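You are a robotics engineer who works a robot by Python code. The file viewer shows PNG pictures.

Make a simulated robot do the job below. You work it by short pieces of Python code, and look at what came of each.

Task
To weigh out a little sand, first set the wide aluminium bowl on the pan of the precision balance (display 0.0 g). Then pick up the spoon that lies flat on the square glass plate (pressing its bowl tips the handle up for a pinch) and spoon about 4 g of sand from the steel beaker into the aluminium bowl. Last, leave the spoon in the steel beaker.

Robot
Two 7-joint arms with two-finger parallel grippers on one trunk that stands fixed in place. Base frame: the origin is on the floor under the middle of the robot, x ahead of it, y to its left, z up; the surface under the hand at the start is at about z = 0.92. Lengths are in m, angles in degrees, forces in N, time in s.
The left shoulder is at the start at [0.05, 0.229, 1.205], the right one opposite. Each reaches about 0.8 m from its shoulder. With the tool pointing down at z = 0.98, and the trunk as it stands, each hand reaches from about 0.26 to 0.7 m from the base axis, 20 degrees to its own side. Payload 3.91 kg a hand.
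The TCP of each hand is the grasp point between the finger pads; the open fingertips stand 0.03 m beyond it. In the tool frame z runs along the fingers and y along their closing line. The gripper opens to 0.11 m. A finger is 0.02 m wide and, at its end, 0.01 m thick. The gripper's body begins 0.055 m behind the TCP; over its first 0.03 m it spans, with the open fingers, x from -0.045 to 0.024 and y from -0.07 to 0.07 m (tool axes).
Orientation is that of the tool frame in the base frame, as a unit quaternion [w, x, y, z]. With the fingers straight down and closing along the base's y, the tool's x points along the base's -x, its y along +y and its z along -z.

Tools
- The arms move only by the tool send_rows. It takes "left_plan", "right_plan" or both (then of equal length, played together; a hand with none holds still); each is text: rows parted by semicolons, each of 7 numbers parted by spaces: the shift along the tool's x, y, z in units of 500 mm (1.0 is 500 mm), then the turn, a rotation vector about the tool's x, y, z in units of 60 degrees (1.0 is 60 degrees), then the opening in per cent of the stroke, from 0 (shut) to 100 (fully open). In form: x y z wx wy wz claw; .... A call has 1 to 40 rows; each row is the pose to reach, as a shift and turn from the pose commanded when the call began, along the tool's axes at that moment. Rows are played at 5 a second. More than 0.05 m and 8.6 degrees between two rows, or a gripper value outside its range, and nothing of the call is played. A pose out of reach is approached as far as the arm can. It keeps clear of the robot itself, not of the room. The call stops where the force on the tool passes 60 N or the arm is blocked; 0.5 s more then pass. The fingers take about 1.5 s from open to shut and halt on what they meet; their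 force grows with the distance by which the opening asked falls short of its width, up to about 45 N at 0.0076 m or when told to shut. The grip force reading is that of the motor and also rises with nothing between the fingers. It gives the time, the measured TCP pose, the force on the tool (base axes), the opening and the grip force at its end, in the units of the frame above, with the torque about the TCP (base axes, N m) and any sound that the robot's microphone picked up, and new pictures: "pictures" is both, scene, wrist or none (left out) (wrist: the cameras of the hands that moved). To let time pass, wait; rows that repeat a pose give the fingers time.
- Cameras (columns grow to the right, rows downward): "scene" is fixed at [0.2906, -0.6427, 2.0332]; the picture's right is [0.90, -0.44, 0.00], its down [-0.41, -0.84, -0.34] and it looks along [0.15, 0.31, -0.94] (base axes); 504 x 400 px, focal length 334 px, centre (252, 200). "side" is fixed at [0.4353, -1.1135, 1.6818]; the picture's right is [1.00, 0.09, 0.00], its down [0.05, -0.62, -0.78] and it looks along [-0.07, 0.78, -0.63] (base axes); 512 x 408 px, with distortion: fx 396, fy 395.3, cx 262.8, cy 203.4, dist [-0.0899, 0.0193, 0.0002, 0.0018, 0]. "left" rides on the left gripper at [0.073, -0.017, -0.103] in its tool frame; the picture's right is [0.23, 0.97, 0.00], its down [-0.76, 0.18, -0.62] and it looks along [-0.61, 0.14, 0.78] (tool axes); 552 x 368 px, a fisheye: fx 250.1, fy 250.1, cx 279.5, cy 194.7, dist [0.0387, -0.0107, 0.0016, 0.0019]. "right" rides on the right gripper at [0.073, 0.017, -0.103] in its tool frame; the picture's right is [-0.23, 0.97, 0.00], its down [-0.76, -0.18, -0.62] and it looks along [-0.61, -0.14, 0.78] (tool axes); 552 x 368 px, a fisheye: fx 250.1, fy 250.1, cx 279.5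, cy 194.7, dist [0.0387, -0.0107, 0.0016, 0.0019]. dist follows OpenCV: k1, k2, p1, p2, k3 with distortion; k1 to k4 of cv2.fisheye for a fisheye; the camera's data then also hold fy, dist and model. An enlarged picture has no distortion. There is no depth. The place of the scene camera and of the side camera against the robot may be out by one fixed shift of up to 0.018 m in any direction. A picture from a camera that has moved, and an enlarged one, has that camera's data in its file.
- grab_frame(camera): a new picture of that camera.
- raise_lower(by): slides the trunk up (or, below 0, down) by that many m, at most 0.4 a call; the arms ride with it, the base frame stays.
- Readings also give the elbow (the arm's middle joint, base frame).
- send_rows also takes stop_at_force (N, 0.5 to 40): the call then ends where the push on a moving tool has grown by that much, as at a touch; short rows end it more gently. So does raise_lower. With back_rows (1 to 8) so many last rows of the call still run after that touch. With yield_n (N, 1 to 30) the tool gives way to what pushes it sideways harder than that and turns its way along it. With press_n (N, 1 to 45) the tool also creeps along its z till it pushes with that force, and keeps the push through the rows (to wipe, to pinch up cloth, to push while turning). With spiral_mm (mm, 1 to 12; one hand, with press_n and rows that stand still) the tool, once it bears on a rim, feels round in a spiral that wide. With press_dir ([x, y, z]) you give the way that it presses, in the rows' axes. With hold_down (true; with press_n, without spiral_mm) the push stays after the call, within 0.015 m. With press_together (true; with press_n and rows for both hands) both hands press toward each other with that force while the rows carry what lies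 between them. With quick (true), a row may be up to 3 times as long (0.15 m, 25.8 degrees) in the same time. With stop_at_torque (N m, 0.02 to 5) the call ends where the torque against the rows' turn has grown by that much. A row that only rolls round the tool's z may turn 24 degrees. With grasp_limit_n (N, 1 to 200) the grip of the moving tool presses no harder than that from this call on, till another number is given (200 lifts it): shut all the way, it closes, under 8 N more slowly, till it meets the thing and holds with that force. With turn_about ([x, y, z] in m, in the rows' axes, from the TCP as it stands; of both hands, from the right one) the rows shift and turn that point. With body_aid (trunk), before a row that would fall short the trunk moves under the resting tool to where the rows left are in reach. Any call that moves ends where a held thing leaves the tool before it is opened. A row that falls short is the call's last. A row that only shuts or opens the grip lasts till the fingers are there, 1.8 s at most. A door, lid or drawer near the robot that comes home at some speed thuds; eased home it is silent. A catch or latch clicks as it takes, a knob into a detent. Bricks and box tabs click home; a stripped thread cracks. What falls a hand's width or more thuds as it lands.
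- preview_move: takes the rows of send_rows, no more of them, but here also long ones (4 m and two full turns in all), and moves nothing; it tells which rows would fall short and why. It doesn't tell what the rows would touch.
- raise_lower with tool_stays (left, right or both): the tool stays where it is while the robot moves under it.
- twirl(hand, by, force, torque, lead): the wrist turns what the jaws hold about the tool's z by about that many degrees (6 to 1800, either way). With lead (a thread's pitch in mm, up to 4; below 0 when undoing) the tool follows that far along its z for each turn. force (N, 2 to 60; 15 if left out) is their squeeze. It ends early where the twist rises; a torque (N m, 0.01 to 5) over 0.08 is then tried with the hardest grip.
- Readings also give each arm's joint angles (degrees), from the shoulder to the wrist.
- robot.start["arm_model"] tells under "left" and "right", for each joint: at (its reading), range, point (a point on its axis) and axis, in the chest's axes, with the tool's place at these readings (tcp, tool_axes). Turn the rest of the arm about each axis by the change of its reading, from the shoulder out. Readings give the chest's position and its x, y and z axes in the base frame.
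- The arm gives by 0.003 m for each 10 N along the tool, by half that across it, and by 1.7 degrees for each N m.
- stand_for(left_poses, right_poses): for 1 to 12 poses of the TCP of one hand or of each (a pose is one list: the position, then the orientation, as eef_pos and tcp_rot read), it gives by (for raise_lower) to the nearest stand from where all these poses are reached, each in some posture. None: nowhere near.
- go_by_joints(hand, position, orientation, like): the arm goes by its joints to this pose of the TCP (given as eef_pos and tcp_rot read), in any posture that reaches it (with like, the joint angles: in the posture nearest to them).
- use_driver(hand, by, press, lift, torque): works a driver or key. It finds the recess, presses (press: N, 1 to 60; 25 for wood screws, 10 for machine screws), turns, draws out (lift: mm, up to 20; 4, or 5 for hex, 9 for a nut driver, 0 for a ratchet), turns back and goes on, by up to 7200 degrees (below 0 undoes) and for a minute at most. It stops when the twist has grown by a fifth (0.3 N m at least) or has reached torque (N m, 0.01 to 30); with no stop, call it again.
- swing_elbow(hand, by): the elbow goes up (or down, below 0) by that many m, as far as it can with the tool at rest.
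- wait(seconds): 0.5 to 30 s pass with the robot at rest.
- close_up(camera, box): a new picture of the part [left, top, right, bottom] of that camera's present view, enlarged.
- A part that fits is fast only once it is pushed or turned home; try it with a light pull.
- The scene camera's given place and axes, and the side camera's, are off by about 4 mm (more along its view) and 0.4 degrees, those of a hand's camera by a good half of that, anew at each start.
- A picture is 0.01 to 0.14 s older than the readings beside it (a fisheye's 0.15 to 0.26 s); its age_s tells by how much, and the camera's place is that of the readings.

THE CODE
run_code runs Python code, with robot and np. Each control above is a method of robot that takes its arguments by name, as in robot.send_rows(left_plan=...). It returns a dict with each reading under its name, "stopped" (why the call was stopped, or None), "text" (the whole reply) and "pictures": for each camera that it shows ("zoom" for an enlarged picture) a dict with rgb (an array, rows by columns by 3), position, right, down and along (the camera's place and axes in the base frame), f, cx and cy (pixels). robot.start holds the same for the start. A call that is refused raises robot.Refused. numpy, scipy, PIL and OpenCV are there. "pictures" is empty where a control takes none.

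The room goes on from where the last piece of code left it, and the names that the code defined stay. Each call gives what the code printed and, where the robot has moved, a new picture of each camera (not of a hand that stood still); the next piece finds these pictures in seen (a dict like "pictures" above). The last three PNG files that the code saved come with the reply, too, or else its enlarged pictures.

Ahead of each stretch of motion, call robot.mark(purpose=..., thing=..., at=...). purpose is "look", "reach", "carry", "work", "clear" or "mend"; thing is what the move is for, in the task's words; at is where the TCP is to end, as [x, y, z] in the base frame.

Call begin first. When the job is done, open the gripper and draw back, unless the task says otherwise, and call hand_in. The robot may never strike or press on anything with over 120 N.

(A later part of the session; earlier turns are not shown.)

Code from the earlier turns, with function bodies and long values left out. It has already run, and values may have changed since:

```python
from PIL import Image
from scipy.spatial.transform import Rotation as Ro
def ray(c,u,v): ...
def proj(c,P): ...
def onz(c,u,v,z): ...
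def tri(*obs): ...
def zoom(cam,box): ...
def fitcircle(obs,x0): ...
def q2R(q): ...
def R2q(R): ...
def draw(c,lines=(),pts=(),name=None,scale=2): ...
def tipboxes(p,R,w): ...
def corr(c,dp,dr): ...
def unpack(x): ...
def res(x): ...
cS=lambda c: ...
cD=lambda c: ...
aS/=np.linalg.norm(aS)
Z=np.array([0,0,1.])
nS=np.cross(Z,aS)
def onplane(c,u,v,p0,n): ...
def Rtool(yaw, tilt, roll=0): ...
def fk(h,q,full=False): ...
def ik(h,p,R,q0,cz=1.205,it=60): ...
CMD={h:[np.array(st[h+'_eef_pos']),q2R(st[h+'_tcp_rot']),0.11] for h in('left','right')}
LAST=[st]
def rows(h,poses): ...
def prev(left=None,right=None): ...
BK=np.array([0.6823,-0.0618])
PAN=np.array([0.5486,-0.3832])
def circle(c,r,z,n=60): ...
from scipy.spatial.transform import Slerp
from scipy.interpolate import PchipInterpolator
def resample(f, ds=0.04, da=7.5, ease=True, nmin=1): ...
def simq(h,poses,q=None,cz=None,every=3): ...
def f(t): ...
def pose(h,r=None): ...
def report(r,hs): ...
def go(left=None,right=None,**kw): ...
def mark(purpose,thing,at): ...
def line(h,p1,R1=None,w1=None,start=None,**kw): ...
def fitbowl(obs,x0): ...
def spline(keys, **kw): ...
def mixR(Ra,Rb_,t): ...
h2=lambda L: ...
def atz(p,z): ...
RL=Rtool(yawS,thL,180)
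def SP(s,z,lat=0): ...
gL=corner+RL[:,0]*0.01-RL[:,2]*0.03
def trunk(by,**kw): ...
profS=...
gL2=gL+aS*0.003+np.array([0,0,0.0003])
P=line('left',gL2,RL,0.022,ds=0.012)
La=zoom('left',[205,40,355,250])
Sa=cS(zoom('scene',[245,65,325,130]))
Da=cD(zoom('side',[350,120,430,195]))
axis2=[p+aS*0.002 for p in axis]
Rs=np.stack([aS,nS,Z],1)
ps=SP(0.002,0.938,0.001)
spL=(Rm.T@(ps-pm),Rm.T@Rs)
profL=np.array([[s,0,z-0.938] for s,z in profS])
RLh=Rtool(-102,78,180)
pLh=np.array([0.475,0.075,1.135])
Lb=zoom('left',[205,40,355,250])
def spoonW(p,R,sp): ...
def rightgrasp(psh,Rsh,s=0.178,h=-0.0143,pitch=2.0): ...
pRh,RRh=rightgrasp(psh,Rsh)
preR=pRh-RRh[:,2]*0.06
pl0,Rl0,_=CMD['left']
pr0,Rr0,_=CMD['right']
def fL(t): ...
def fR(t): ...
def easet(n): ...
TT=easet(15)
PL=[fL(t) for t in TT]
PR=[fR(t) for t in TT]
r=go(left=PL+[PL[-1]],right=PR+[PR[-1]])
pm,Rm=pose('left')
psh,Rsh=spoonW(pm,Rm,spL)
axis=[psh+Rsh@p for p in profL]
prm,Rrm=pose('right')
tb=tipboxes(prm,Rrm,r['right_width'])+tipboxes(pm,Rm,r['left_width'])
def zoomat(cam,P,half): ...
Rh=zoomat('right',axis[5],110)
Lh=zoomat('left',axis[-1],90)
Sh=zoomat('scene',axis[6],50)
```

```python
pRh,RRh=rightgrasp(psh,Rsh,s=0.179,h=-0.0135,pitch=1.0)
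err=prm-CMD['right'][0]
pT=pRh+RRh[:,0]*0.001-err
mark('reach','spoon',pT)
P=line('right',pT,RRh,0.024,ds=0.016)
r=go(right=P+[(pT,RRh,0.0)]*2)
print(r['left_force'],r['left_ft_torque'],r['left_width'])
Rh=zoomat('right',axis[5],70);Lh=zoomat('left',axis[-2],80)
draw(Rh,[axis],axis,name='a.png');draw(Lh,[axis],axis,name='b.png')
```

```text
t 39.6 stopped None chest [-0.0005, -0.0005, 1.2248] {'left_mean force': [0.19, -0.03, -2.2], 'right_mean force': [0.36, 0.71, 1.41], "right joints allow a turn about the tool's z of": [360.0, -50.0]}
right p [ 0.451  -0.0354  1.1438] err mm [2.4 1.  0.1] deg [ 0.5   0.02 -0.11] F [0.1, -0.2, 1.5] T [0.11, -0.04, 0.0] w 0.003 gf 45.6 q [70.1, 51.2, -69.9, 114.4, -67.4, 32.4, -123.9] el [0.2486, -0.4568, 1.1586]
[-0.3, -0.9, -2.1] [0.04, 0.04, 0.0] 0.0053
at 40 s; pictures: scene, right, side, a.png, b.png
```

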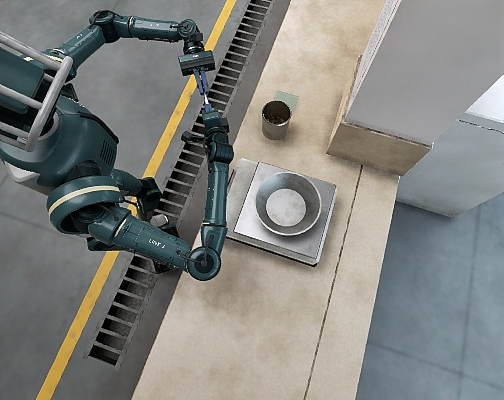

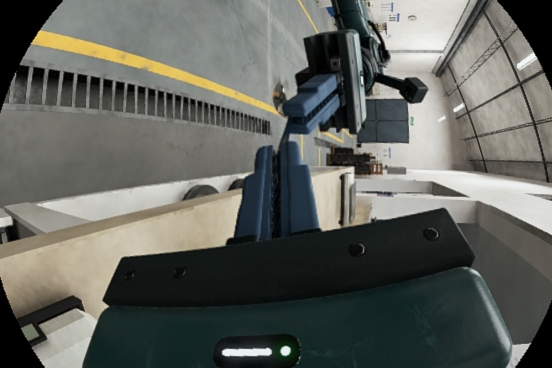

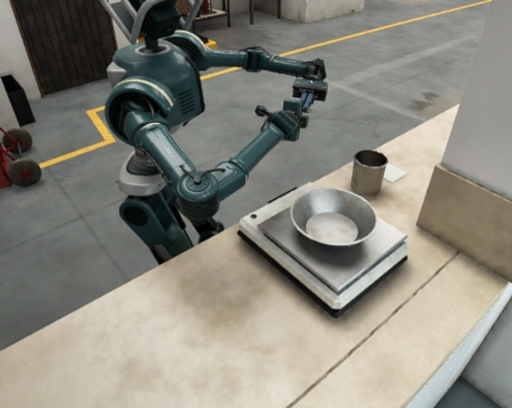

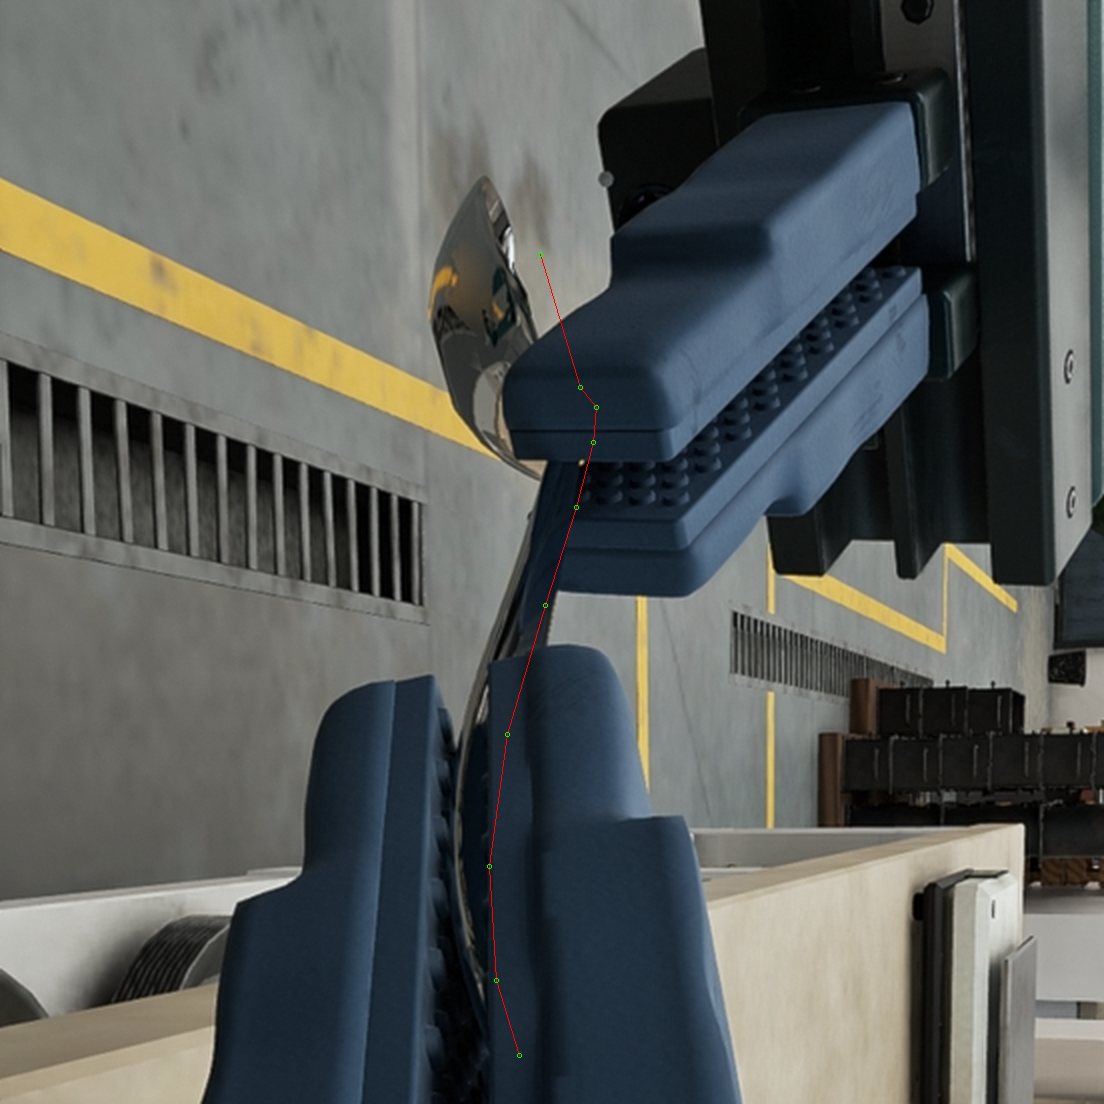

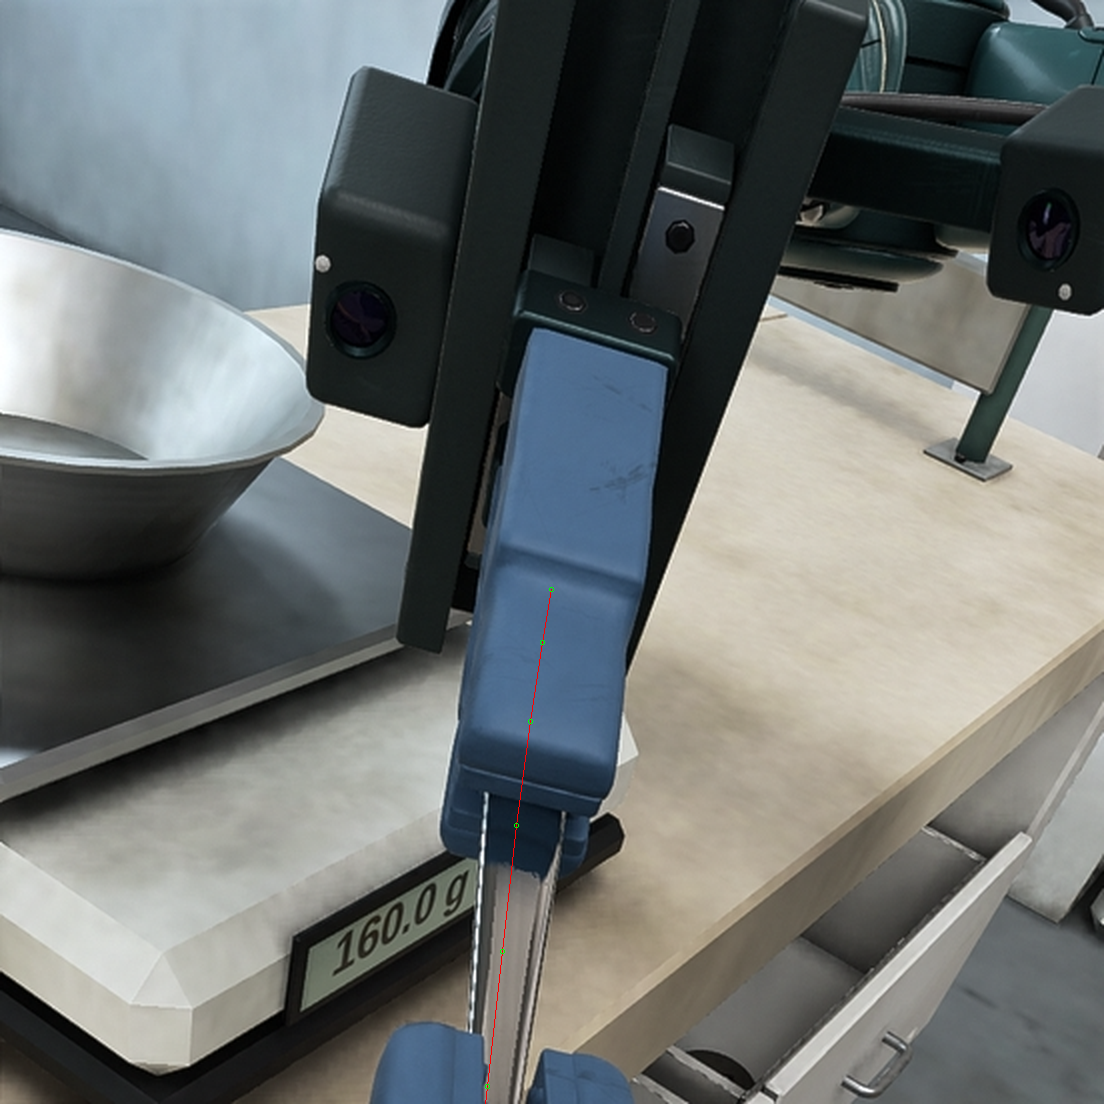

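```python
p0,R0,_=CMD['left']
pPark=p0-R0[:,2]*0.11+[0,0,0.03]
mark('clear','spoon',pPark)
P=[(p0,R0,0.03)]+line('left',pPark,R0,0.07,start=(p0,R0,0.03),ds=0.025)
r=go(left=P+[P[-1]])
print(r['right_width'],r['right_force'],r['right_ft_torque'])
prm,Rrm=pose('right');print(prm)
Rh=zoomat('right',axis[1],42);Lh=zoomat('left',axis[1],70);Sh=zoomat('scene',axis[2],42)
tb=tipboxes(prm,Rrm,0.003)
draw(Rh,[axis]+tb,axis,name='a.png');draw(Lh,[axis]+tb,axis,name='b.png');draw(Sh,[axis]+tb,axis,name='c.png')
```

```text
t 42.1 stopped None chest [-0.0005, -0.0005, 1.2248] {"left joints allow a turn about the tool's z of": [110.0, -280.0]}
left p [0.4976 0.1804 1.1905] err mm [0.2 0.2 2.6] deg [-0.2   0.22  0.24] F [-0.5, 0.3, 0.3] T [0.0, 0.02, 0.05] w 0.0703 gf 0.1 q [73.4, 50.4, -62.5, 76.6, -27.5, 82.4, -76.4] el [0.2554, 0.4569, 1.1748]
0.0026 [-0.4, 0.1, -0.4] [-0.04, -0.02, -0.03]
[ 0.4517 -0.0339  1.1434]
at 42 s; pictures: scene, left, side, a.png, b.png, c.png
```

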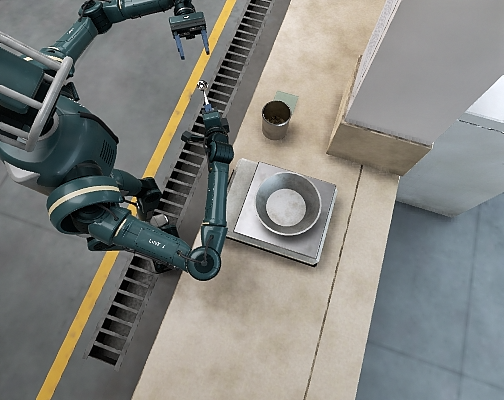

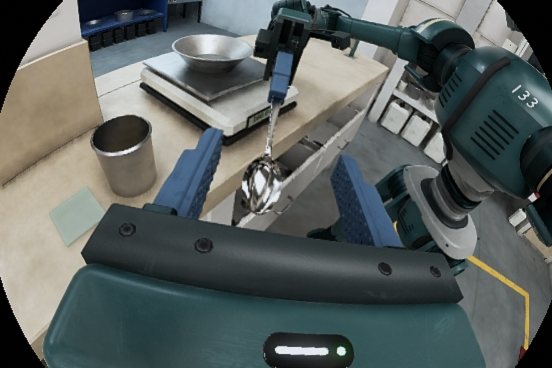

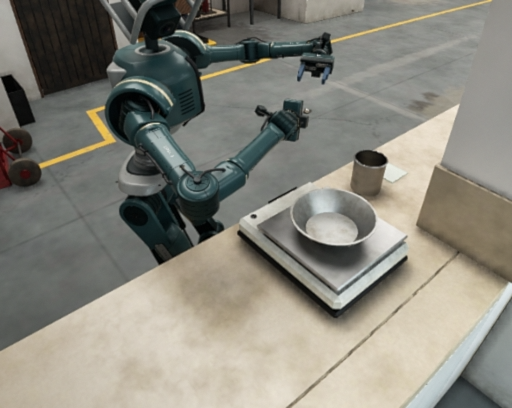

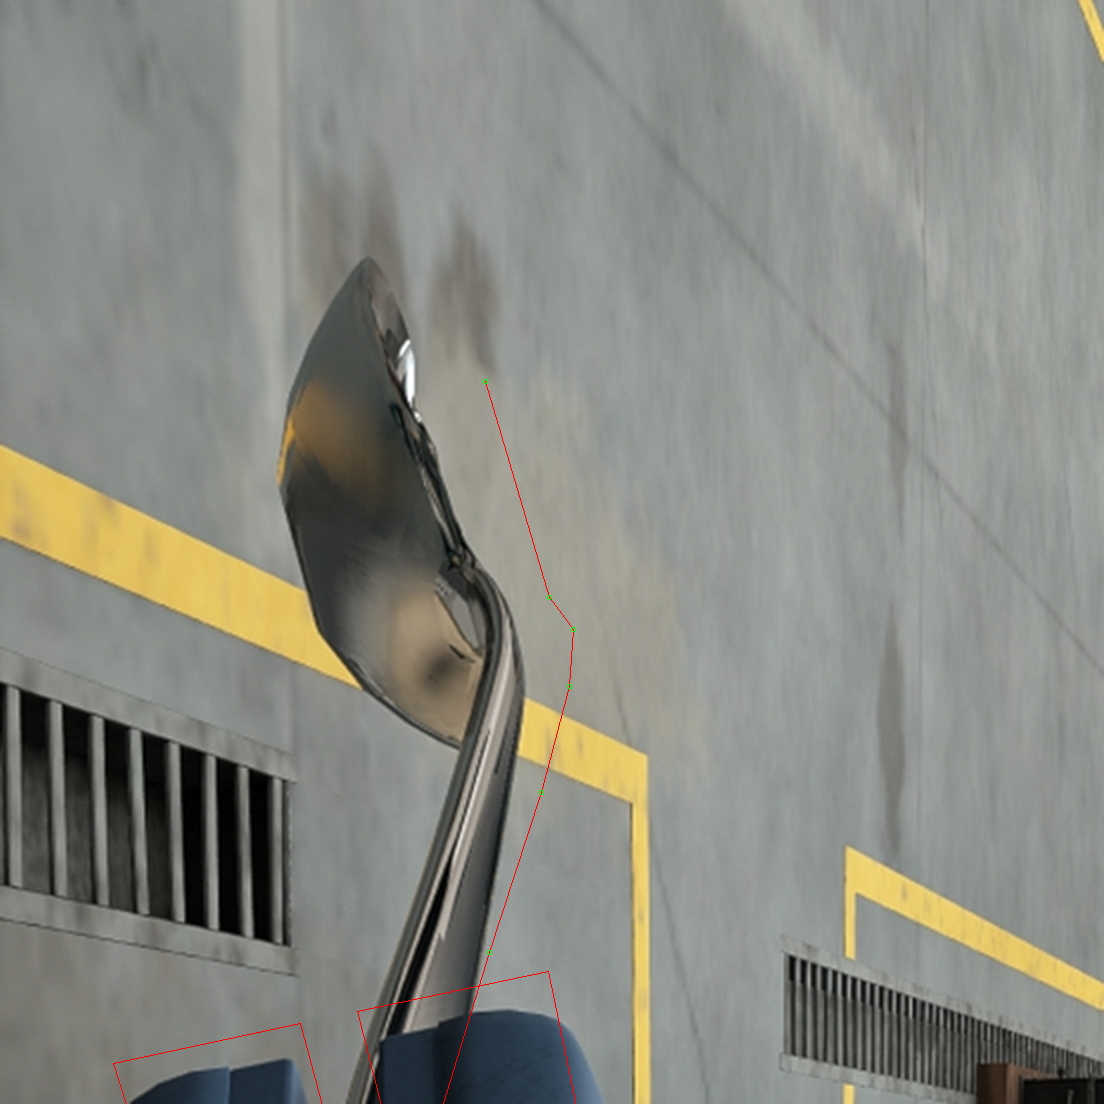

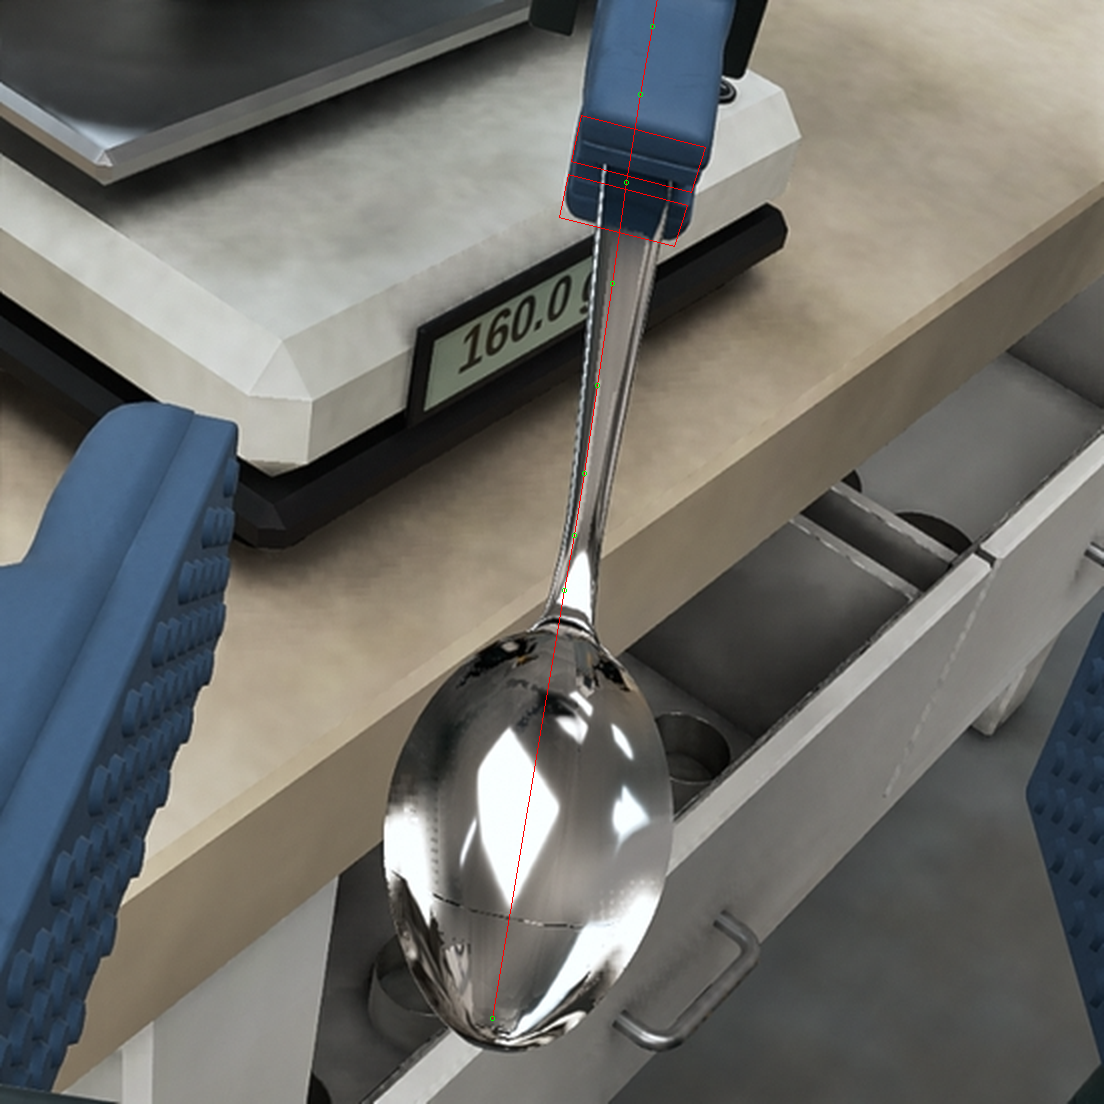

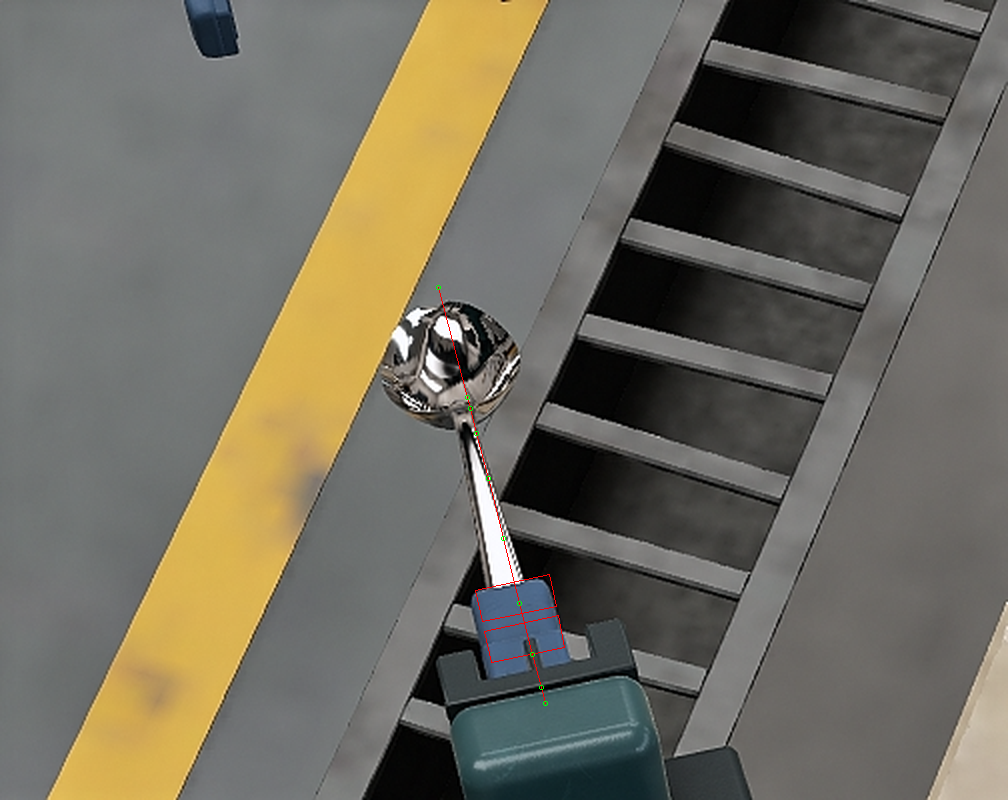

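```python
tp=tri((Lh,503/2,1051/2),(Sh,438/2,301/2),(Rh,410/2,385/2));nk=tri((Lh,567/2,628/2),(Sh,464/2,416/2),(Rh,478/2,610/2))
print(tp,nk)
T=lambda p:Rrm.T@(p-prm)
tpT,nkT=T(tp[0]),T(nk[0]);print('tip',tpT,'neck',nkT,'rim pitch',np.degrees(np.arctan2(nkT[1]-tpT[1],tpT[2]-nkT[2])))
print(T(tri((Lh,503/2,1051/2),(Rh,410/2,385/2))[0]),T(tri((Lh,567/2,628/2),(Rh,478/2,610/2))[0]))
ax_=tp[0]-nk[0];ax_/=np.linalg.norm(ax_);nn=np.cross(ax_,Rrm[:,0])
for uv in[(503,1051),(460,1035),(420,985),(395,920),(384,840),(398,760),(440,685),(500,638),(560,1035),(615,980),(655,905),(672,820),(662,735),(625,668)]:
    print(uv,T(onplane(Lh,uv[0]/2,uv[1]/2,tp[0],nn)))
print('underside')
for uv in[(280,480),(295,550),(320,635),(365,690),(460,745),(487,650),(460,750),(420,870),(370,1020)]:
    print(uv,T(onplane(Rh,uv[0]/2,uv[1]/2,prm,Rrm[:,0])))
print('fingertip seen by left',T(onplane(Lh,637/2,172/2,prm+Rrm[:,1]*0.0013,Rrm[:,1])))
print(CMD['right'][0]-prm,np.degrees(Ro.from_matrix(Rrm@CMD['right'][1].T).as_rotvec()))
Lk=zoomat('left',np.r_[BK,0.98],48)
draw(Lk,[circle(BK,.0526,1.0275),circle(BK,.0475,1.03),circle(BK,.0476,.922)],name='a.png')
```

```text
(array([0.4875, 0.1339, 1.0897]), [0.0012, 0.0009, 0.0011]) (array([0.4753, 0.0769, 1.1129]), [0.0008, 0.0008, 0.0014])
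tip [0.0013 0.0045 0.1798] neck [0.0008 0.0076 0.117 ] rim pitch 2.9011836219201217
[0.0017 0.0037 0.1791] [0.0003 0.008  0.1176]
(503, 1051) [0.0025 0.0045 0.1795]
(460, 1035) [-0.0034  0.0045  0.1785]
(420, 985) [-0.0097  0.0048  0.1728]
(395, 920) [-0.0145  0.0052  0.1648]
(384, 840) [-0.0179  0.0058  0.1541]
(398, 760) [-0.0182  0.0063  0.1425]
(440, 685) [-0.0146  0.007   0.1304]
(500, 638) [-0.0077  0.0074  0.1215]
(560, 1035) [0.0095 0.0046 0.176 ]
(615, 980) [0.0156 0.0051 0.1672]
(655, 905) [0.0195 0.0057 0.1558]
(672, 820) [0.0201 0.0063 0.1431]
(662, 735) [0.017  0.0069 0.1309]
(625, 668) [0.0104 0.0074 0.1219]
underside
(280, 480) [ 0.     -0.0087  0.1614]
(295, 550) [-0.     -0.0068  0.1404]
(320, 635) [ 0.     -0.0043  0.118 ]
(365, 690) [ 0.     -0.0006  0.1039]
(460, 745) [0.     0.0062 0.089 ]
(487, 650) [0.     0.0087 0.1063]
(460, 750) [-0.      0.0062  0.0881]
(420, 870) [-0.      0.0031  0.0695]
(370, 1020) [ 0.     -0.0002  0.0496]
fingertip seen by left [0.0007 0.0013 0.0286]
[-0.0031 -0.0025  0.0003] [ 0.1795  0.0294 -0.2661]
at 42 s; pictures: a.png
```

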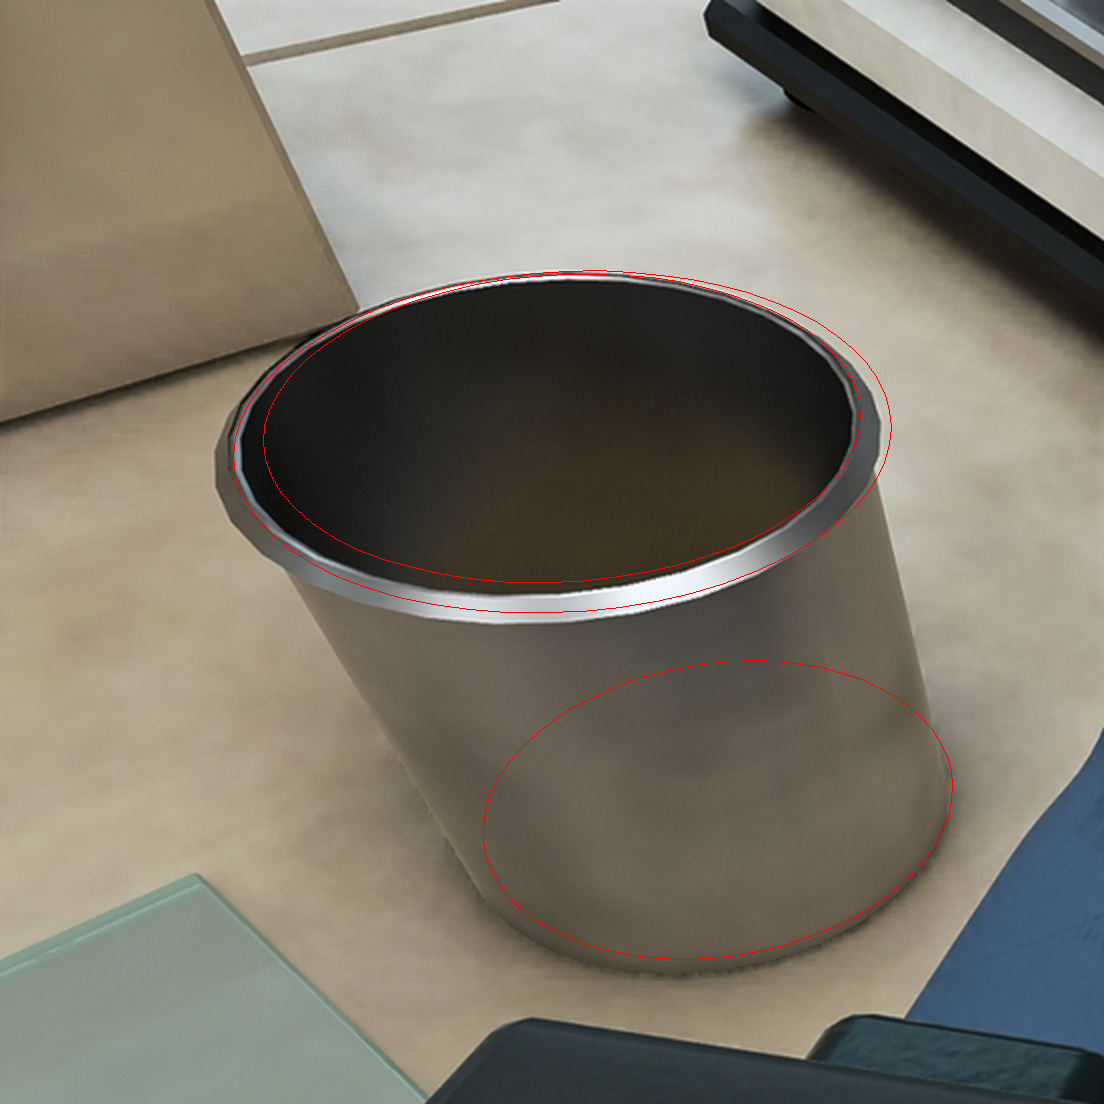

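```python
BK=np.array([0.6848,-0.0608])
CMD['right'][0]=CMD['right'][0]+np.array([0.0025,0.0015,0.0])
tipT=np.array([0.0013,0.0042,0.1795])
under=np.array([(0.1795,0.003),(0.17,-0.002),(0.158,-0.0055),(0.145,-0.0065),(0.13,-0.003),(0.118,0.004),(0.106,0.007),(0.088,0.0055),(0.0695,0.0025),(0.05,-0.0007),(0.0301,-0.002),(0.03,-0.0115),(0.006,-0.012),(0.005,-0.018),(-0.05,-0.02)])
zz=np.linspace(-0.05,0.1795,300);yy=np.interp(zz,under[::-1,0],under[::-1,1])
HD=30
def spose(u,z,phi,h=None,v=0,c=None,roll=0):
    h=HD if h is None else h;c=BK if c is None else c
    R=Rtool(h,90-phi,90+roll);e=np.array([np.cos(np.radians(h)),np.sin(np.radians(h)),0])
    return (np.r_[c,z]+e*u+np.cross(Z,e)*v-R@tipT,R,0.0)
def clear(u,z,phi,rin=0.046):
    a=np.radians(phi);dz=zz-tipT[2];dy=yy-tipT[1]
    U=u+dz*np.cos(a)+dy*np.sin(a);H=z-dz*np.sin(a)+dy*np.cos(a)
    du=U+rin;dh=H-1.0305
    return np.where((du<0)&(dh<0),np.maximum(du,dh),np.hypot(np.maximum(du,0),np.maximum(dh,0)))[U>-0.056].min()
def phimin(u,z,m=0.003):
    for ph in np.arange(-5,90,0.25):
        if clear(u,z,ph)>=m:return ph
for u,z in[(0.0,.93),(0.01,.929),(.02,.929),(.03,.929),(.042,.931),(.045,.94),(.046,.96),(.046,.98),(.046,1.0),(.04,1.02),(.035,1.04)]: print(u,z,phimin(u,z))
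def tipnow():
    p,R=pose('right');t=p+R@tipT;e=np.array([np.cos(np.radians(HD)),np.sin(np.radians(HD)),0]);d=t-np.r_[BK,0]
    return dict(u=round(d@e,4),v=round(d@np.cross(Z,e),4),z=round(t[2],4),phi=round(-np.degrees(np.arcsin(R[2,2])),1))
def tipspline(keys,**kw):
    # smooth path of the spoon's tip through key poses
    K=[(p+R@tipT,R,w) for p,R,w in keys]
    t=np.r_[0,np.cumsum([max(np.linalg.norm(b[0]-a[0]),0.18*Ro.from_matrix(a[1].T@b[1]).magnitude(),1e-3) for a,b in zip(K,K[1:])])];t/=t[-1]
    fp=PchipInterpolator(t,[k[0] for k in K]);sl=Slerp(t,Ro.from_matrix([k[1] for k in K]))
    def f(x):
        R=sl(min(max(x,0),1)).as_matrix();return(fp(x)-R@tipT,R,0.0)
    return resample(f,**kw)
Papp=tipspline([tuple(CMD['right']),spose(-0.015,1.08,45,h=40,v=0.045),spose(0.008,1.035,56)],ds=0.03,da=6)
Pin=tipspline([Papp[-1],spose(0.004,0.97,68),spose(0.002,0.946,72)],ds=0.018)
sweep=[(0.003,.940),(0.005,.935),(0.009,.9315),(0.014,.930),(0.02,.9295),(0.026,.9295),(0.031,.9295),(0.035,.930),(0.038,.931),(0.040,.932),(0.042,.934)]
Psw=[spose(u,z,max(phimin(u,z,0.004),72-(u-0.002)*480)) for u,z in sweep]
rise=[(.045,.94),(.046,.96),(.046,.98),(.046,1.0),(.04,1.02)]
Pup=[spose(u,z,max(phimin(u,z),15)) for u,z in rise]+[spose(.033,1.05,10),spose(.03,1.11,-3),spose(.02,1.11,-3,c=PAN),spose(.015,1.045,20,c=PAN),spose(.01,1.035,55,c=PAN)]
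print(len(Papp),len(Pin),len(Psw))
simq('right',Papp+Pin+Psw+Pup,every=2)
print(prev(right=(Papp+Pin)[1::2]+Psw+Pup))
```

```text
0.0 0.93 68.0
0.01 0.929 64.0
0.02 0.929 60.25
0.03 0.929 56.75
0.042 0.931 52.25
0.045 0.94 48.5
0.046 0.96 40.5
0.046 0.98 31.0
0.046 1.0 20.0
0.04 1.02 8.0
0.035 1.04 -4.75
12 6 11
0 [ 0.454 -0.045  1.147] [  72.   53.  -71.  115.  -69.   33. -120.] 0.0 [ 0.24 -0.46  1.17]
2 [ 0.47  -0.082  1.164] [  80.   57.  -74.  116.  -76.   37. -106.] 0.0 [ 0.23 -0.48  1.2 ]
4 [ 0.492 -0.108  1.181] [ 88.  58. -76. 114. -84.  44. -91.] 0.0 [ 0.23 -0.48  1.22]
6 [ 0.519 -0.12   1.195] [ 95.  53. -79. 110. -90.  53. -78.] 0.0 [ 0.25 -0.47  1.25]
8 [ 0.553 -0.12   1.205] [100.  45. -81. 101. -94.  63. -69.] 0.0 [ 0.28 -0.44  1.27]
10 [ 0.593 -0.112  1.187] [101.  36. -85.  88. -95.  69. -67.] 0.0 [ 0.31 -0.39  1.28]
12 [ 0.606 -0.108  1.176] [101.  32. -86.  82. -94.  71. -68.] 0.0002 [ 0.32 -0.38  1.28]
14 [ 0.62  -0.1    1.149] [ 99.  26. -88.  72. -91.  74. -72.] 0.0 [ 0.33 -0.35  1.27]
16 [ 0.633 -0.092  1.122] [ 98.  19. -89.  62. -90.  78. -77.] 0.0 [ 0.35 -0.31  1.27]
18 [ 0.635 -0.091  1.109] [ 97.  18. -90.  60. -90.  77. -78.] 0.0001 [ 0.35 -0.31  1.26]
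20 [ 0.633 -0.092  1.097] [ 95.  21. -90.  65. -92.  73. -75.] 0.0 [ 0.35 -0.32  1.25]
22 [ 0.63  -0.094  1.088] [ 94.  25. -90.  73. -95.  67. -71.] 0.0 [ 0.34 -0.34  1.24]
24 [ 0.627 -0.096  1.08 ] [  92.   29.  -91.   79. -100.   61.  -67.] 0.0 [ 0.33 -0.36  1.24]
26 [ 0.626 -0.096  1.075] [  91.   31.  -91.   82. -103.   57.  -65.] 0.0 [ 0.33 -0.37  1.23]
28 [ 0.625 -0.097  1.074] [  91.   32.  -91.   84. -105.   55.  -64.] 0.0001 [ 0.32 -0.38  1.23]
30 [ 0.605 -0.109  1.073] [  87.   41.  -91.   97. -121.   44.  -51.] 0.0001 [ 0.3  -0.42  1.21]
32 [ 0.578 -0.124  1.057] [  67.   50.  -80.  109. -162.   32.  -29.] 0.0 [ 0.25 -0.46  1.14]
34 [ 0.56  -0.134  1.077] [  36.   45.  -44.  114. -162.   31.  -51.] 0.0 [ 0.19 -0.44  1.05]
36 [ 0.412 -0.464  1.096] [ -64.   69.   45.  103. -162.  -39.  -35.] 0.0119 [-0.03 -0.52  1.17]
37 [ 0.415 -0.462  1.102] [ -64.   77.   43.  105. -162.  -21.  -36.] 0.0944 [ 0.01 -0.53  1.19]
38 [ 0.466 -0.433  1.18 ] [ -50.   95.   67.   99.  -75.   73. -106.] 0.0 [ 0.09 -0.54  1.25]
right hand would fall short: row 28, 29, 30 (row 28: joint 1, 5 at its end (1 is at the shoulder); short by 0.012 m and 0.0 degrees; another posture of the arm reaches the last pose; with body_aid the robot looks for a place from which the rows are in reach)
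at 42 s; pictures: scene, side
```

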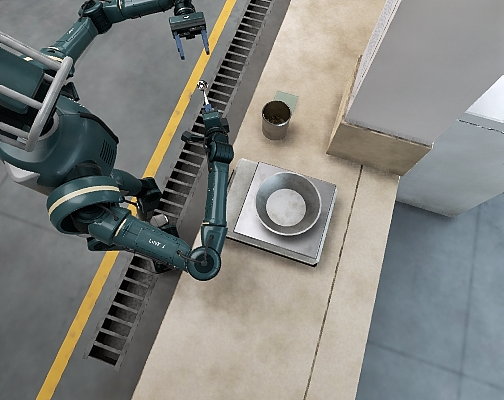

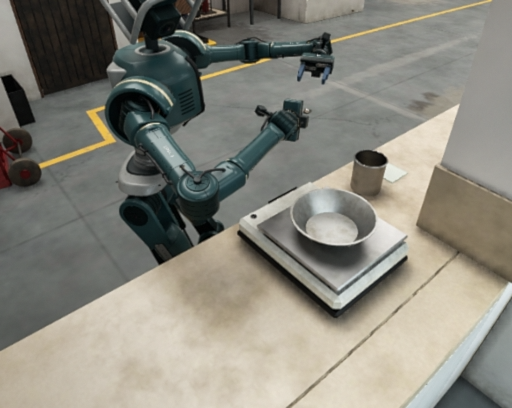

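```python
def swingsim(h,q,dz,cz):
    q=np.array(q,float);P,R,pts,axs=fk(h,q,True);z0=pts[3][2]
    for _ in range(400):
        P1,R1,pts,axs=fk(h,q,True)
        if abs(pts[3][2]-z0)>=abs(dz):break
        J=np.array([np.r_[np.cross(a,P1-b),a] for a,b in zip(axs,pts)]).T
        n=np.linalg.svd(J)[2][-1]
        if (fk(h,q+n*.5,True)[2][3][2]-pts[3][2])*dz<0:n=-n
        q,_,_=ik(h,P+[0,0,cz],R,q+n*1.0,cz)
    return q
def evalp(h,hp,dz,zc,cz=1.2248,verbose=False):
    q=LAST[0]['right_joint angles']
    for c in np.linspace(1.2248,cz,6): q,_,_=ik('right',*CMD['right'][:2],q,c)
    q=swingsim('right',q,dz,cz) if dz else q
    K=[tuple(CMD['right']),spose(-0.015,1.08,45,h=h+10,v=0.045),spose(0.008,1.035,56,h),spose(0.002,0.94,70,h),spose(.042,.933,53,h),spose(.046,.98,31,h),spose(.046,1.0,21,h),spose(.035,1.06,10,h),spose(.025,zc,-3,h),spose(.02,zc,-3,hp,c=PAN),spose(.015,1.055,14,hp,c=PAN),spose(.01,1.035,55,hp,c=PAN)]
    out=[]
    for a,b in zip(K,K[1:]):
        for p,R,w in tipspline([a,b],ds=0.02,da=3,ease=False):
            q,e,el=ik('right',p,R,q,cz);out.append(np.r_[q,e,el])
        if verbose:print(np.round(q),round(e,4),np.round(el,2))
    o=np.array(out)
    print(h,hp,dz,zc,cz,'j5',o[:,4].min().round(),o[:,4].max().round(),'j6',o[:,5].min().round(),o[:,5].max().round(),'j7',o[:,6].min().round(),'j1',o[:,0].min().round(),'err',o[:,7].max().round(4),'elz',o[:,10].min().round(3),'step',np.abs(np.diff(o[:,:7],axis=0)).max().round())
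for h,hp in[(30,15),(38,15),(38,25)]:
    for dz,cz in[(-.1,1.2248),(-.14,1.2248),(0,1.1),(0,1.06)]:
        evalp(h,hp,dz,1.14,cz)
```

```text
30 15 -0.1 1.14 1.2248 j5 -162.0 -77.0 j6 -10.0 91.0 j7 -122.0 j1 -64.0 err 0.0659 elz 1.004 step 85.0
30 15 -0.14 1.14 1.2248 j5 -162.0 -77.0 j6 -10.0 96.0 j7 -122.0 j1 -64.0 err 0.0659 elz 0.999 step 85.0
30 15 0 1.14 1.1 j5 -162.0 -65.0 j6 11.0 93.0 j7 -108.0 j1 -64.0 err 0.0002 elz 1.019 step 25.0
30 15 0 1.14 1.06 j5 -162.0 -63.0 j6 -51.0 90.0 j7 -105.0 j1 -1.0 err 0.1174 elz 1.052 step 15.0
38 15 -0.1 1.14 1.2248 j5 -162.0 -77.0 j6 -10.0 89.0 j7 -122.0 j1 -64.0 err 0.0659 elz 1.05 step 85.0
38 15 -0.14 1.14 1.2248 j5 -162.0 -77.0 j6 -10.0 94.0 j7 -122.0 j1 -64.0 err 0.0659 elz 1.024 step 85.0
38 15 0 1.14 1.1 j5 -162.0 -64.0 j6 9.0 93.0 j7 -108.0 j1 -64.0 err 0.0002 elz 1.024 step 44.0
38 15 0 1.14 1.06 j5 -162.0 -62.0 j6 -51.0 91.0 j7 -106.0 j1 -1.0 err 0.1174 elz 1.039 step 15.0
38 25 -0.1 1.14 1.2248 j5 -162.0 -68.0 j6 -27.0 89.0 j7 -124.0 j1 -64.0 err 0.1166 elz 1.051 step 94.0
38 25 -0.14 1.14 1.2248 j5 -162.0 -94.0 j6 -65.0 94.0 j7 -113.0 j1 -13.0 err 0.0668 elz 1.024 step 13.0
38 25 0 1.14 1.1 j5 -162.0 -64.0 j6 -55.0 87.0 j7 -108.0 j1 -6.0 err 0.0825 elz 1.051 step 47.0
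38 25 0 1.14 1.06 j5 -139.0 -35.0 j6 7.0 105.0 j7 -142.0 j1 80.0 err 0.0002 elz 1.015 step 20.0
at 42 s; pictures: none, as the robot has not moved
```

```python
evalp(38,25,-.14,1.14,verbose=True)
evalp(38,45,-.14,1.14,verbose=True)
evalp(38,45,0,1.14,1.08,verbose=True)
evalp(45,45,-.1,1.15,1.15,verbose=True)
evalp(30,40,-.2,1.16,verbose=True)
```

```text
[  67.   33.  -33.   98. -108.   89.  -91.] 0.0 [ 0.3  -0.39  1.14]
[  76.   24.  -43.   80. -117.   93.  -86.] 0.0 [ 0.33 -0.34  1.17]
[  78.   14.  -50.   61. -120.   94.  -92.] 0.0 [ 0.35 -0.29  1.17]
[  64.   24.  -46.   80. -123.   78.  -88.] 0.0 [ 0.32 -0.34  1.11]
[  46.   35.  -38.  100. -126.   55.  -87.] 0.0 [ 0.25 -0.4   1.05]
[  37.   38.  -35.  103. -127.   42.  -90.] 0.0 [ 0.21 -0.41  1.03]
[  31.   41.  -31.  108. -126.   30.  -92.] 0.0 [ 0.19 -0.42  1.03]
[  28.   42.  -28.  110. -122.   17.  -95.] 0.0 [ 0.18 -0.43  1.02]
[  -3.  120.  -52.  113. -100.  -65.  -74.] 0.0 [ 0.07 -0.5   1.37]
[  -8.  128.  -49.  114. -102.  -54.  -69.] 0.0002 [ 0.09 -0.48  1.4 ]
[ -10.  145.  -25.  102. -162.  -36.   12.] 0.0668 [ 0.1  -0.41  1.47]
38 25 -0.14 1.14 1.2248 j5 -162.0 -94.0 j6 -65.0 94.0 j7 -113.0 j1 -13.0 err 0.0668 elz 1.024 step 13.0
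[  67.   33.  -33.   98. -108.   89.  -91.] 0.0 [ 0.3  -0.39  1.14]
[  76.   24.  -43.   80. -117.   93.  -86.] 0.0 [ 0.33 -0.34  1.17]
[  78.   14.  -50.   61. -120.   94.  -92.] 0.0 [ 0.35 -0.29  1.17]
[  64.   24.  -46.   80. -123.   78.  -88.] 0.0 [ 0.32 -0.34  1.11]
[  46.   35.  -38.  100. -126.   55.  -87.] 0.0 [ 0.25 -0.4   1.05]
[  37.   38.  -35.  103. -127.   42.  -90.] 0.0 [ 0.21 -0.41  1.03]
[  31.   41.  -31.  108. -126.   30.  -92.] 0.0 [ 0.19 -0.42  1.03]
[  28.   42.  -28.  110. -122.   17.  -95.] 0.0 [ 0.18 -0.43  1.02]
[  63.   96.  -86.   82. -158.  -64.  -27.] 0.0 [ 0.04 -0.54  1.23]
[  10.  102.  -41.   84. -162.  -58.  -25.] 0.0 [ 0.06 -0.53  1.28]
[ -21.  145.  -23.   84. -162.  -57.   -1.] 0.0078 [ 0.16 -0.41  1.45]
38 45 -0.14 1.14 1.2248 j5 -162.0 -95.0 j6 -64.0 94.0 j7 -113.0 j1 -21.0 err 0.0078 elz 1.024 step 22.0
[113.  40. -76.  81. -75.  76. -91.] 0.0 [ 0.28 -0.41  1.18]
[115.  26. -83.  62. -79.  82. -88.] 0.0 [ 0.31 -0.35  1.2 ]
[110.  13. -88.  45. -79.  89. -94.] 0.0 [ 0.34 -0.28  1.19]
[104.  30. -86.  73. -85.  67. -83.] 0.0 [ 0.32 -0.37  1.15]
[  98.   48.  -85.   98. -100.   43.  -71.] 0.0 [ 0.27 -0.45  1.11]
[  92.   54.  -84.  105. -112.   31.  -63.] 0.0 [ 0.25 -0.47  1.09]
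[  87.   59.  -79.  111. -125.   23.  -53.] 0.0 [ 0.23 -0.48  1.07]
[  75.   60.  -65.  113. -144.   17.  -40.] 0.0 [ 0.22 -0.49  1.05]
[ 150.   84. -145.   67. -162.  -72.   -7.] 0.0687 [ 0.09 -0.54  1.1 ]
[ 124.   71. -145.   43. -162.  -88.   -5.] 0.1039 [ 0.15 -0.52  1.13]
[ 131.   38. -142.    4. -162. -113.   20.] 0.2647 [ 0.25 -0.41  1.24]
38 45 0 1.14 1.08 j5 -162.0 -63.0 j6 -113.0 89.0 j7 -107.0 j1 75.0 err 0.3566 elz 1.045 step 28.0
[  85.   36.  -44.   84.  -92.   88. -100.] 0.0 [ 0.31 -0.4   1.14]
[  92.   25.  -53.   68. -101.   91.  -95.] 0.0 [ 0.34 -0.35  1.17]
[  92.   14.  -61.   52. -104.   94. -100.] 0.0 [ 0.35 -0.29  1.17]
[  79.   27.  -56.   73. -106.   78.  -95.] 0.0 [ 0.33 -0.35  1.11]
[  62.   41.  -47.   94. -106.   55.  -94.] 0.0 [ 0.27 -0.42  1.05]
[  54.   45.  -43.   99. -105.   43.  -98.] 0.0 [ 0.24 -0.44  1.03]
[  47.   48.  -38.  104. -100.   33. -103.] 0.0 [ 0.22 -0.45  1.02]
[  44.   49.  -32.  106.  -93.   23. -110.] 0.0 [ 0.21 -0.45  1.01]
[  -3.   60.   37.   85.  -43.   70. -153.] 0.0 [ 0.06 -0.5   1.  ]
[ -10.   66.   37.   86.  -51.   73. -151.] 0.0002 [ 0.05 -0.52  1.03]
[ -21.  113.   30.   78.  -46.   77. -135.] 0.0 [ 0.11 -0.51  1.27]
45 45 -0.1 1.15 1.15 j5 -106.0 -43.0 j6 23.0 94.0 j7 -153.0 j1 -21.0 err 0.0002 elz 0.999 step 6.0
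[  57.    8.  -10.  103. -140.  111.  -94.] 0.0 [ 0.32 -0.27  1.07]
[  64.    5.  -18.   84. -148.  109.  -90.] 0.0 [ 0.34 -0.25  1.11]
[  67.    1.  -23.   64. -151.  106.  -94.] 0.0 [ 0.34 -0.23  1.12]
[  52.    6.  -21.   83. -152.   93.  -93.] 0.0 [ 0.3  -0.25  1.05]
[  33.   11.  -14.  105. -151.   74.  -96.] 0.0 [ 0.23 -0.28  0.98]
[  24.   11.  -12.  109. -149.   61. -100.] 0.0 [ 0.19 -0.29  0.95]
[  19.   12.   -9.  114. -145.   51. -103.] 0.0 [ 0.17 -0.29  0.94]
[  18.   12.   -7.  118. -140.   43. -105.] 0.0 [ 0.16 -0.29  0.94]
[  -1.   43.   43.   92.  -60.   73. -151.] 0.0 [ 0.06 -0.45  1.01]
[  -7.   49.   40.   92.  -68.   75. -150.] 0.0 [ 0.04 -0.47  1.03]
[ -13.  109.   15.   90.  -50.   63. -130.] 0.0 [ 0.09 -0.52  1.32]
30 40 -0.2 1.16 1.2248 j5 -152.0 -50.0 j6 40.0 111.0 j7 -151.0 j1 -13.0 err 0.0002 elz 0.942 step 9.0
at 42 s; pictures: none, as the robot has not moved
```

```python
e1=np.array([1,1,0])/2**.5;e2=np.array([-1,1,0])/2**.5
def sdbox(P,lo,hi):
    d=np.maximum(lo-P,P-hi);return np.linalg.norm(np.maximum(d,0),axis=1)+np.minimum(d.max(1),0)
def sdscene(P):
    Q=np.stack([(P-np.r_[PAN,0])@e1,(P-np.r_[PAN,0])@e2,P[:,2]],1)
    d=[sdbox(Q,np.array([-.129,-.134,0]),np.array([.129,.134,1.017])),sdbox(Q,np.array([-.14,-.15,0]),np.array([.14,.22,1.0])),sdbox(Q,np.array([-2,-1,0]),np.array([2,.275,.921]))]
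    rr=np.hypot(Q[:,0],Q[:,1]);d.append(sdbox(np.stack([rr,0*rr,Q[:,2]],1),np.array([-1,-1,0]),np.array([.104,1,1.066])))
    return np.min(d,0)
bodyP=np.array([[x,y,z] for x in(-.024,0,.024) for y in(-.056,.056) for z in(-.055,-.08,-.11)]+[[-.045,y,z] for y in(-.025,.025) for z in(-.07,-.11)]+[[x,-.018,z] for x in(-.01,.01) for z in(0,-.03)]+[[0.09,0,-.1]])
def armclear(q,cz):
    P,R,pts,_=fk('right',q,True);o=np.array([0,0,cz]);E=pts[3]+o;W=pts[5]+o;P=P+o
    a=sdscene(P+bodyP@R.T).min()
    b=(sdscene(np.array([W+R[:,2]*t for t in(0,.03,.06)]))-0.05).min()
    c=(sdscene(np.array([E+(W-E)*t for t in np.linspace(0,1,8)]))-np.array([.06,.05,.045,.045,.04,.04,.04,.04])).min()
    return a,b,c
def evalp(h,hm,hp,dz,zc,cz=1.2248,verbose=False):
    q=LAST[0]['right_joint angles']
    for c in np.linspace(1.2248,cz,6): q,_,_=ik('right',*CMD['right'][:2],q,c)
    q=swingsim('right',q,dz,cz) if dz else q
    K=[tuple(CMD['right']),spose(-0.015,1.08,45,h=h+10,v=0.045),spose(0.008,1.035,56,h),spose(0.002,0.94,70,h),spose(.042,.933,53,h),spose(.046,.98,32,h),spose(.046,1.0,24,h),spose(.035,1.06,10,h),spose(.025,zc,-3,hm),spose(.02,zc,-3,hp,c=PAN),spose(.015,1.065,14,hp,c=PAN),spose(.01,1.035,55,hp,c=PAN)]
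    out=[]
    for a,b in zip(K,K[1:]):
        for p,R,w in tipspline([a,b],ds=0.025,da=4,ease=False):
            q,e,el=ik('right',p,R,q,cz,it=12);out.append(np.r_[q,e,el,armclear(q,cz)])
        if verbose:print(np.round(q),round(e,4),np.round(el,2),np.round(out[-1][11:],3))
    o=np.array(out)
    if o[:,7].max()<0.002 and o[:,5].min()>5 or verbose:
        print(h,hm,hp,dz,zc,cz,'j5',o[:,4].min().round(),o[:,4].max().round(),'j6',o[:,5].min().round(),o[:,5].max().round(),'j7',o[:,6].min().round(),'j1',o[:,0].min().round(),'elz',o[:,10].min().round(3),'step',np.abs(np.diff(o[:,:7],axis=0)).max().round(),'clr',o[:,11:].min(0).round(3))
import time;t0=time.time()
for h,hm,hp in[(38,45,35),(40,55,40)]:
    for dz,cz in[(-.11,1.2248),(-.14,1.2248),(-.16,1.2248),(-.07,1.15),(-.1,1.15),(0,1.06)]:
        evalp(h,hm,hp,dz,1.16,cz)
print(time.time()-t0)
```

```text
38 45 35 -0.14 1.16 1.2248 j5 -127.0 -46.0 j6 18.0 94.0 j7 -158.0 j1 -40.0 elz 1.027 step 14.0 clr [0.019 0.025 0.02 ]
38 45 35 -0.16 1.16 1.2248 j5 -129.0 -52.0 j6 27.0 97.0 j7 -154.0 j1 -32.0 elz 1.004 step 10.0 clr [ 0.019  0.025 -0.001]
38 45 35 -0.07 1.16 1.15 j5 -129.0 -34.0 j6 8.0 91.0 j7 -154.0 j1 -43.0 elz 1.022 step 27.0 clr [0.019 0.025 0.036]
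38 45 35 -0.1 1.16 1.15 j5 -126.0 -44.0 j6 15.0 95.0 j7 -148.0 j1 -38.0 elz 1.007 step 15.0 clr [0.019 0.025 0.019]
38 45 35 0 1.16 1.06 j5 -120.0 1.0 j6 9.0 91.0 j7 -170.0 j1 -8.0 elz 1.051 step 21.0 clr [0.019 0.025 0.035]
40 55 40 -0.11 1.16 1.2248 j5 -121.0 -36.0 j6 18.0 90.0 j7 -165.0 j1 -39.0 elz 1.054 step 22.0 clr [0.007 0.012 0.018]
40 55 40 -0.14 1.16 1.2248 j5 -123.0 -44.0 j6 27.0 94.0 j7 -160.0 j1 -31.0 elz 1.028 step 15.0 clr [0.007 0.012 0.015]
40 55 40 -0.16 1.16 1.2248 j5 -126.0 -50.0 j6 34.0 97.0 j7 -156.0 j1 -24.0 elz 1.004 step 12.0 clr [ 0.007  0.012 -0.001]
40 55 40 -0.07 1.16 1.15 j5 -120.0 -28.0 j6 17.0 91.0 j7 -160.0 j1 -37.0 elz 1.033 step 22.0 clr [0.007 0.012 0.011]
40 55 40 -0.1 1.16 1.15 j5 -119.0 -40.0 j6 24.0 95.0 j7 -152.0 j1 -31.0 elz 1.013 step 16.0 clr [0.007 0.012 0.007]
40 55 40 0 1.16 1.06 j5 -111.0 0.0 j6 17.0 113.0 j7 -170.0 j1 48.0 elz 1.021 step 21.0 clr [0.007 0.012 0.006]
6.498348951339722
at 42 s; pictures: none, as the robot has not moved
```

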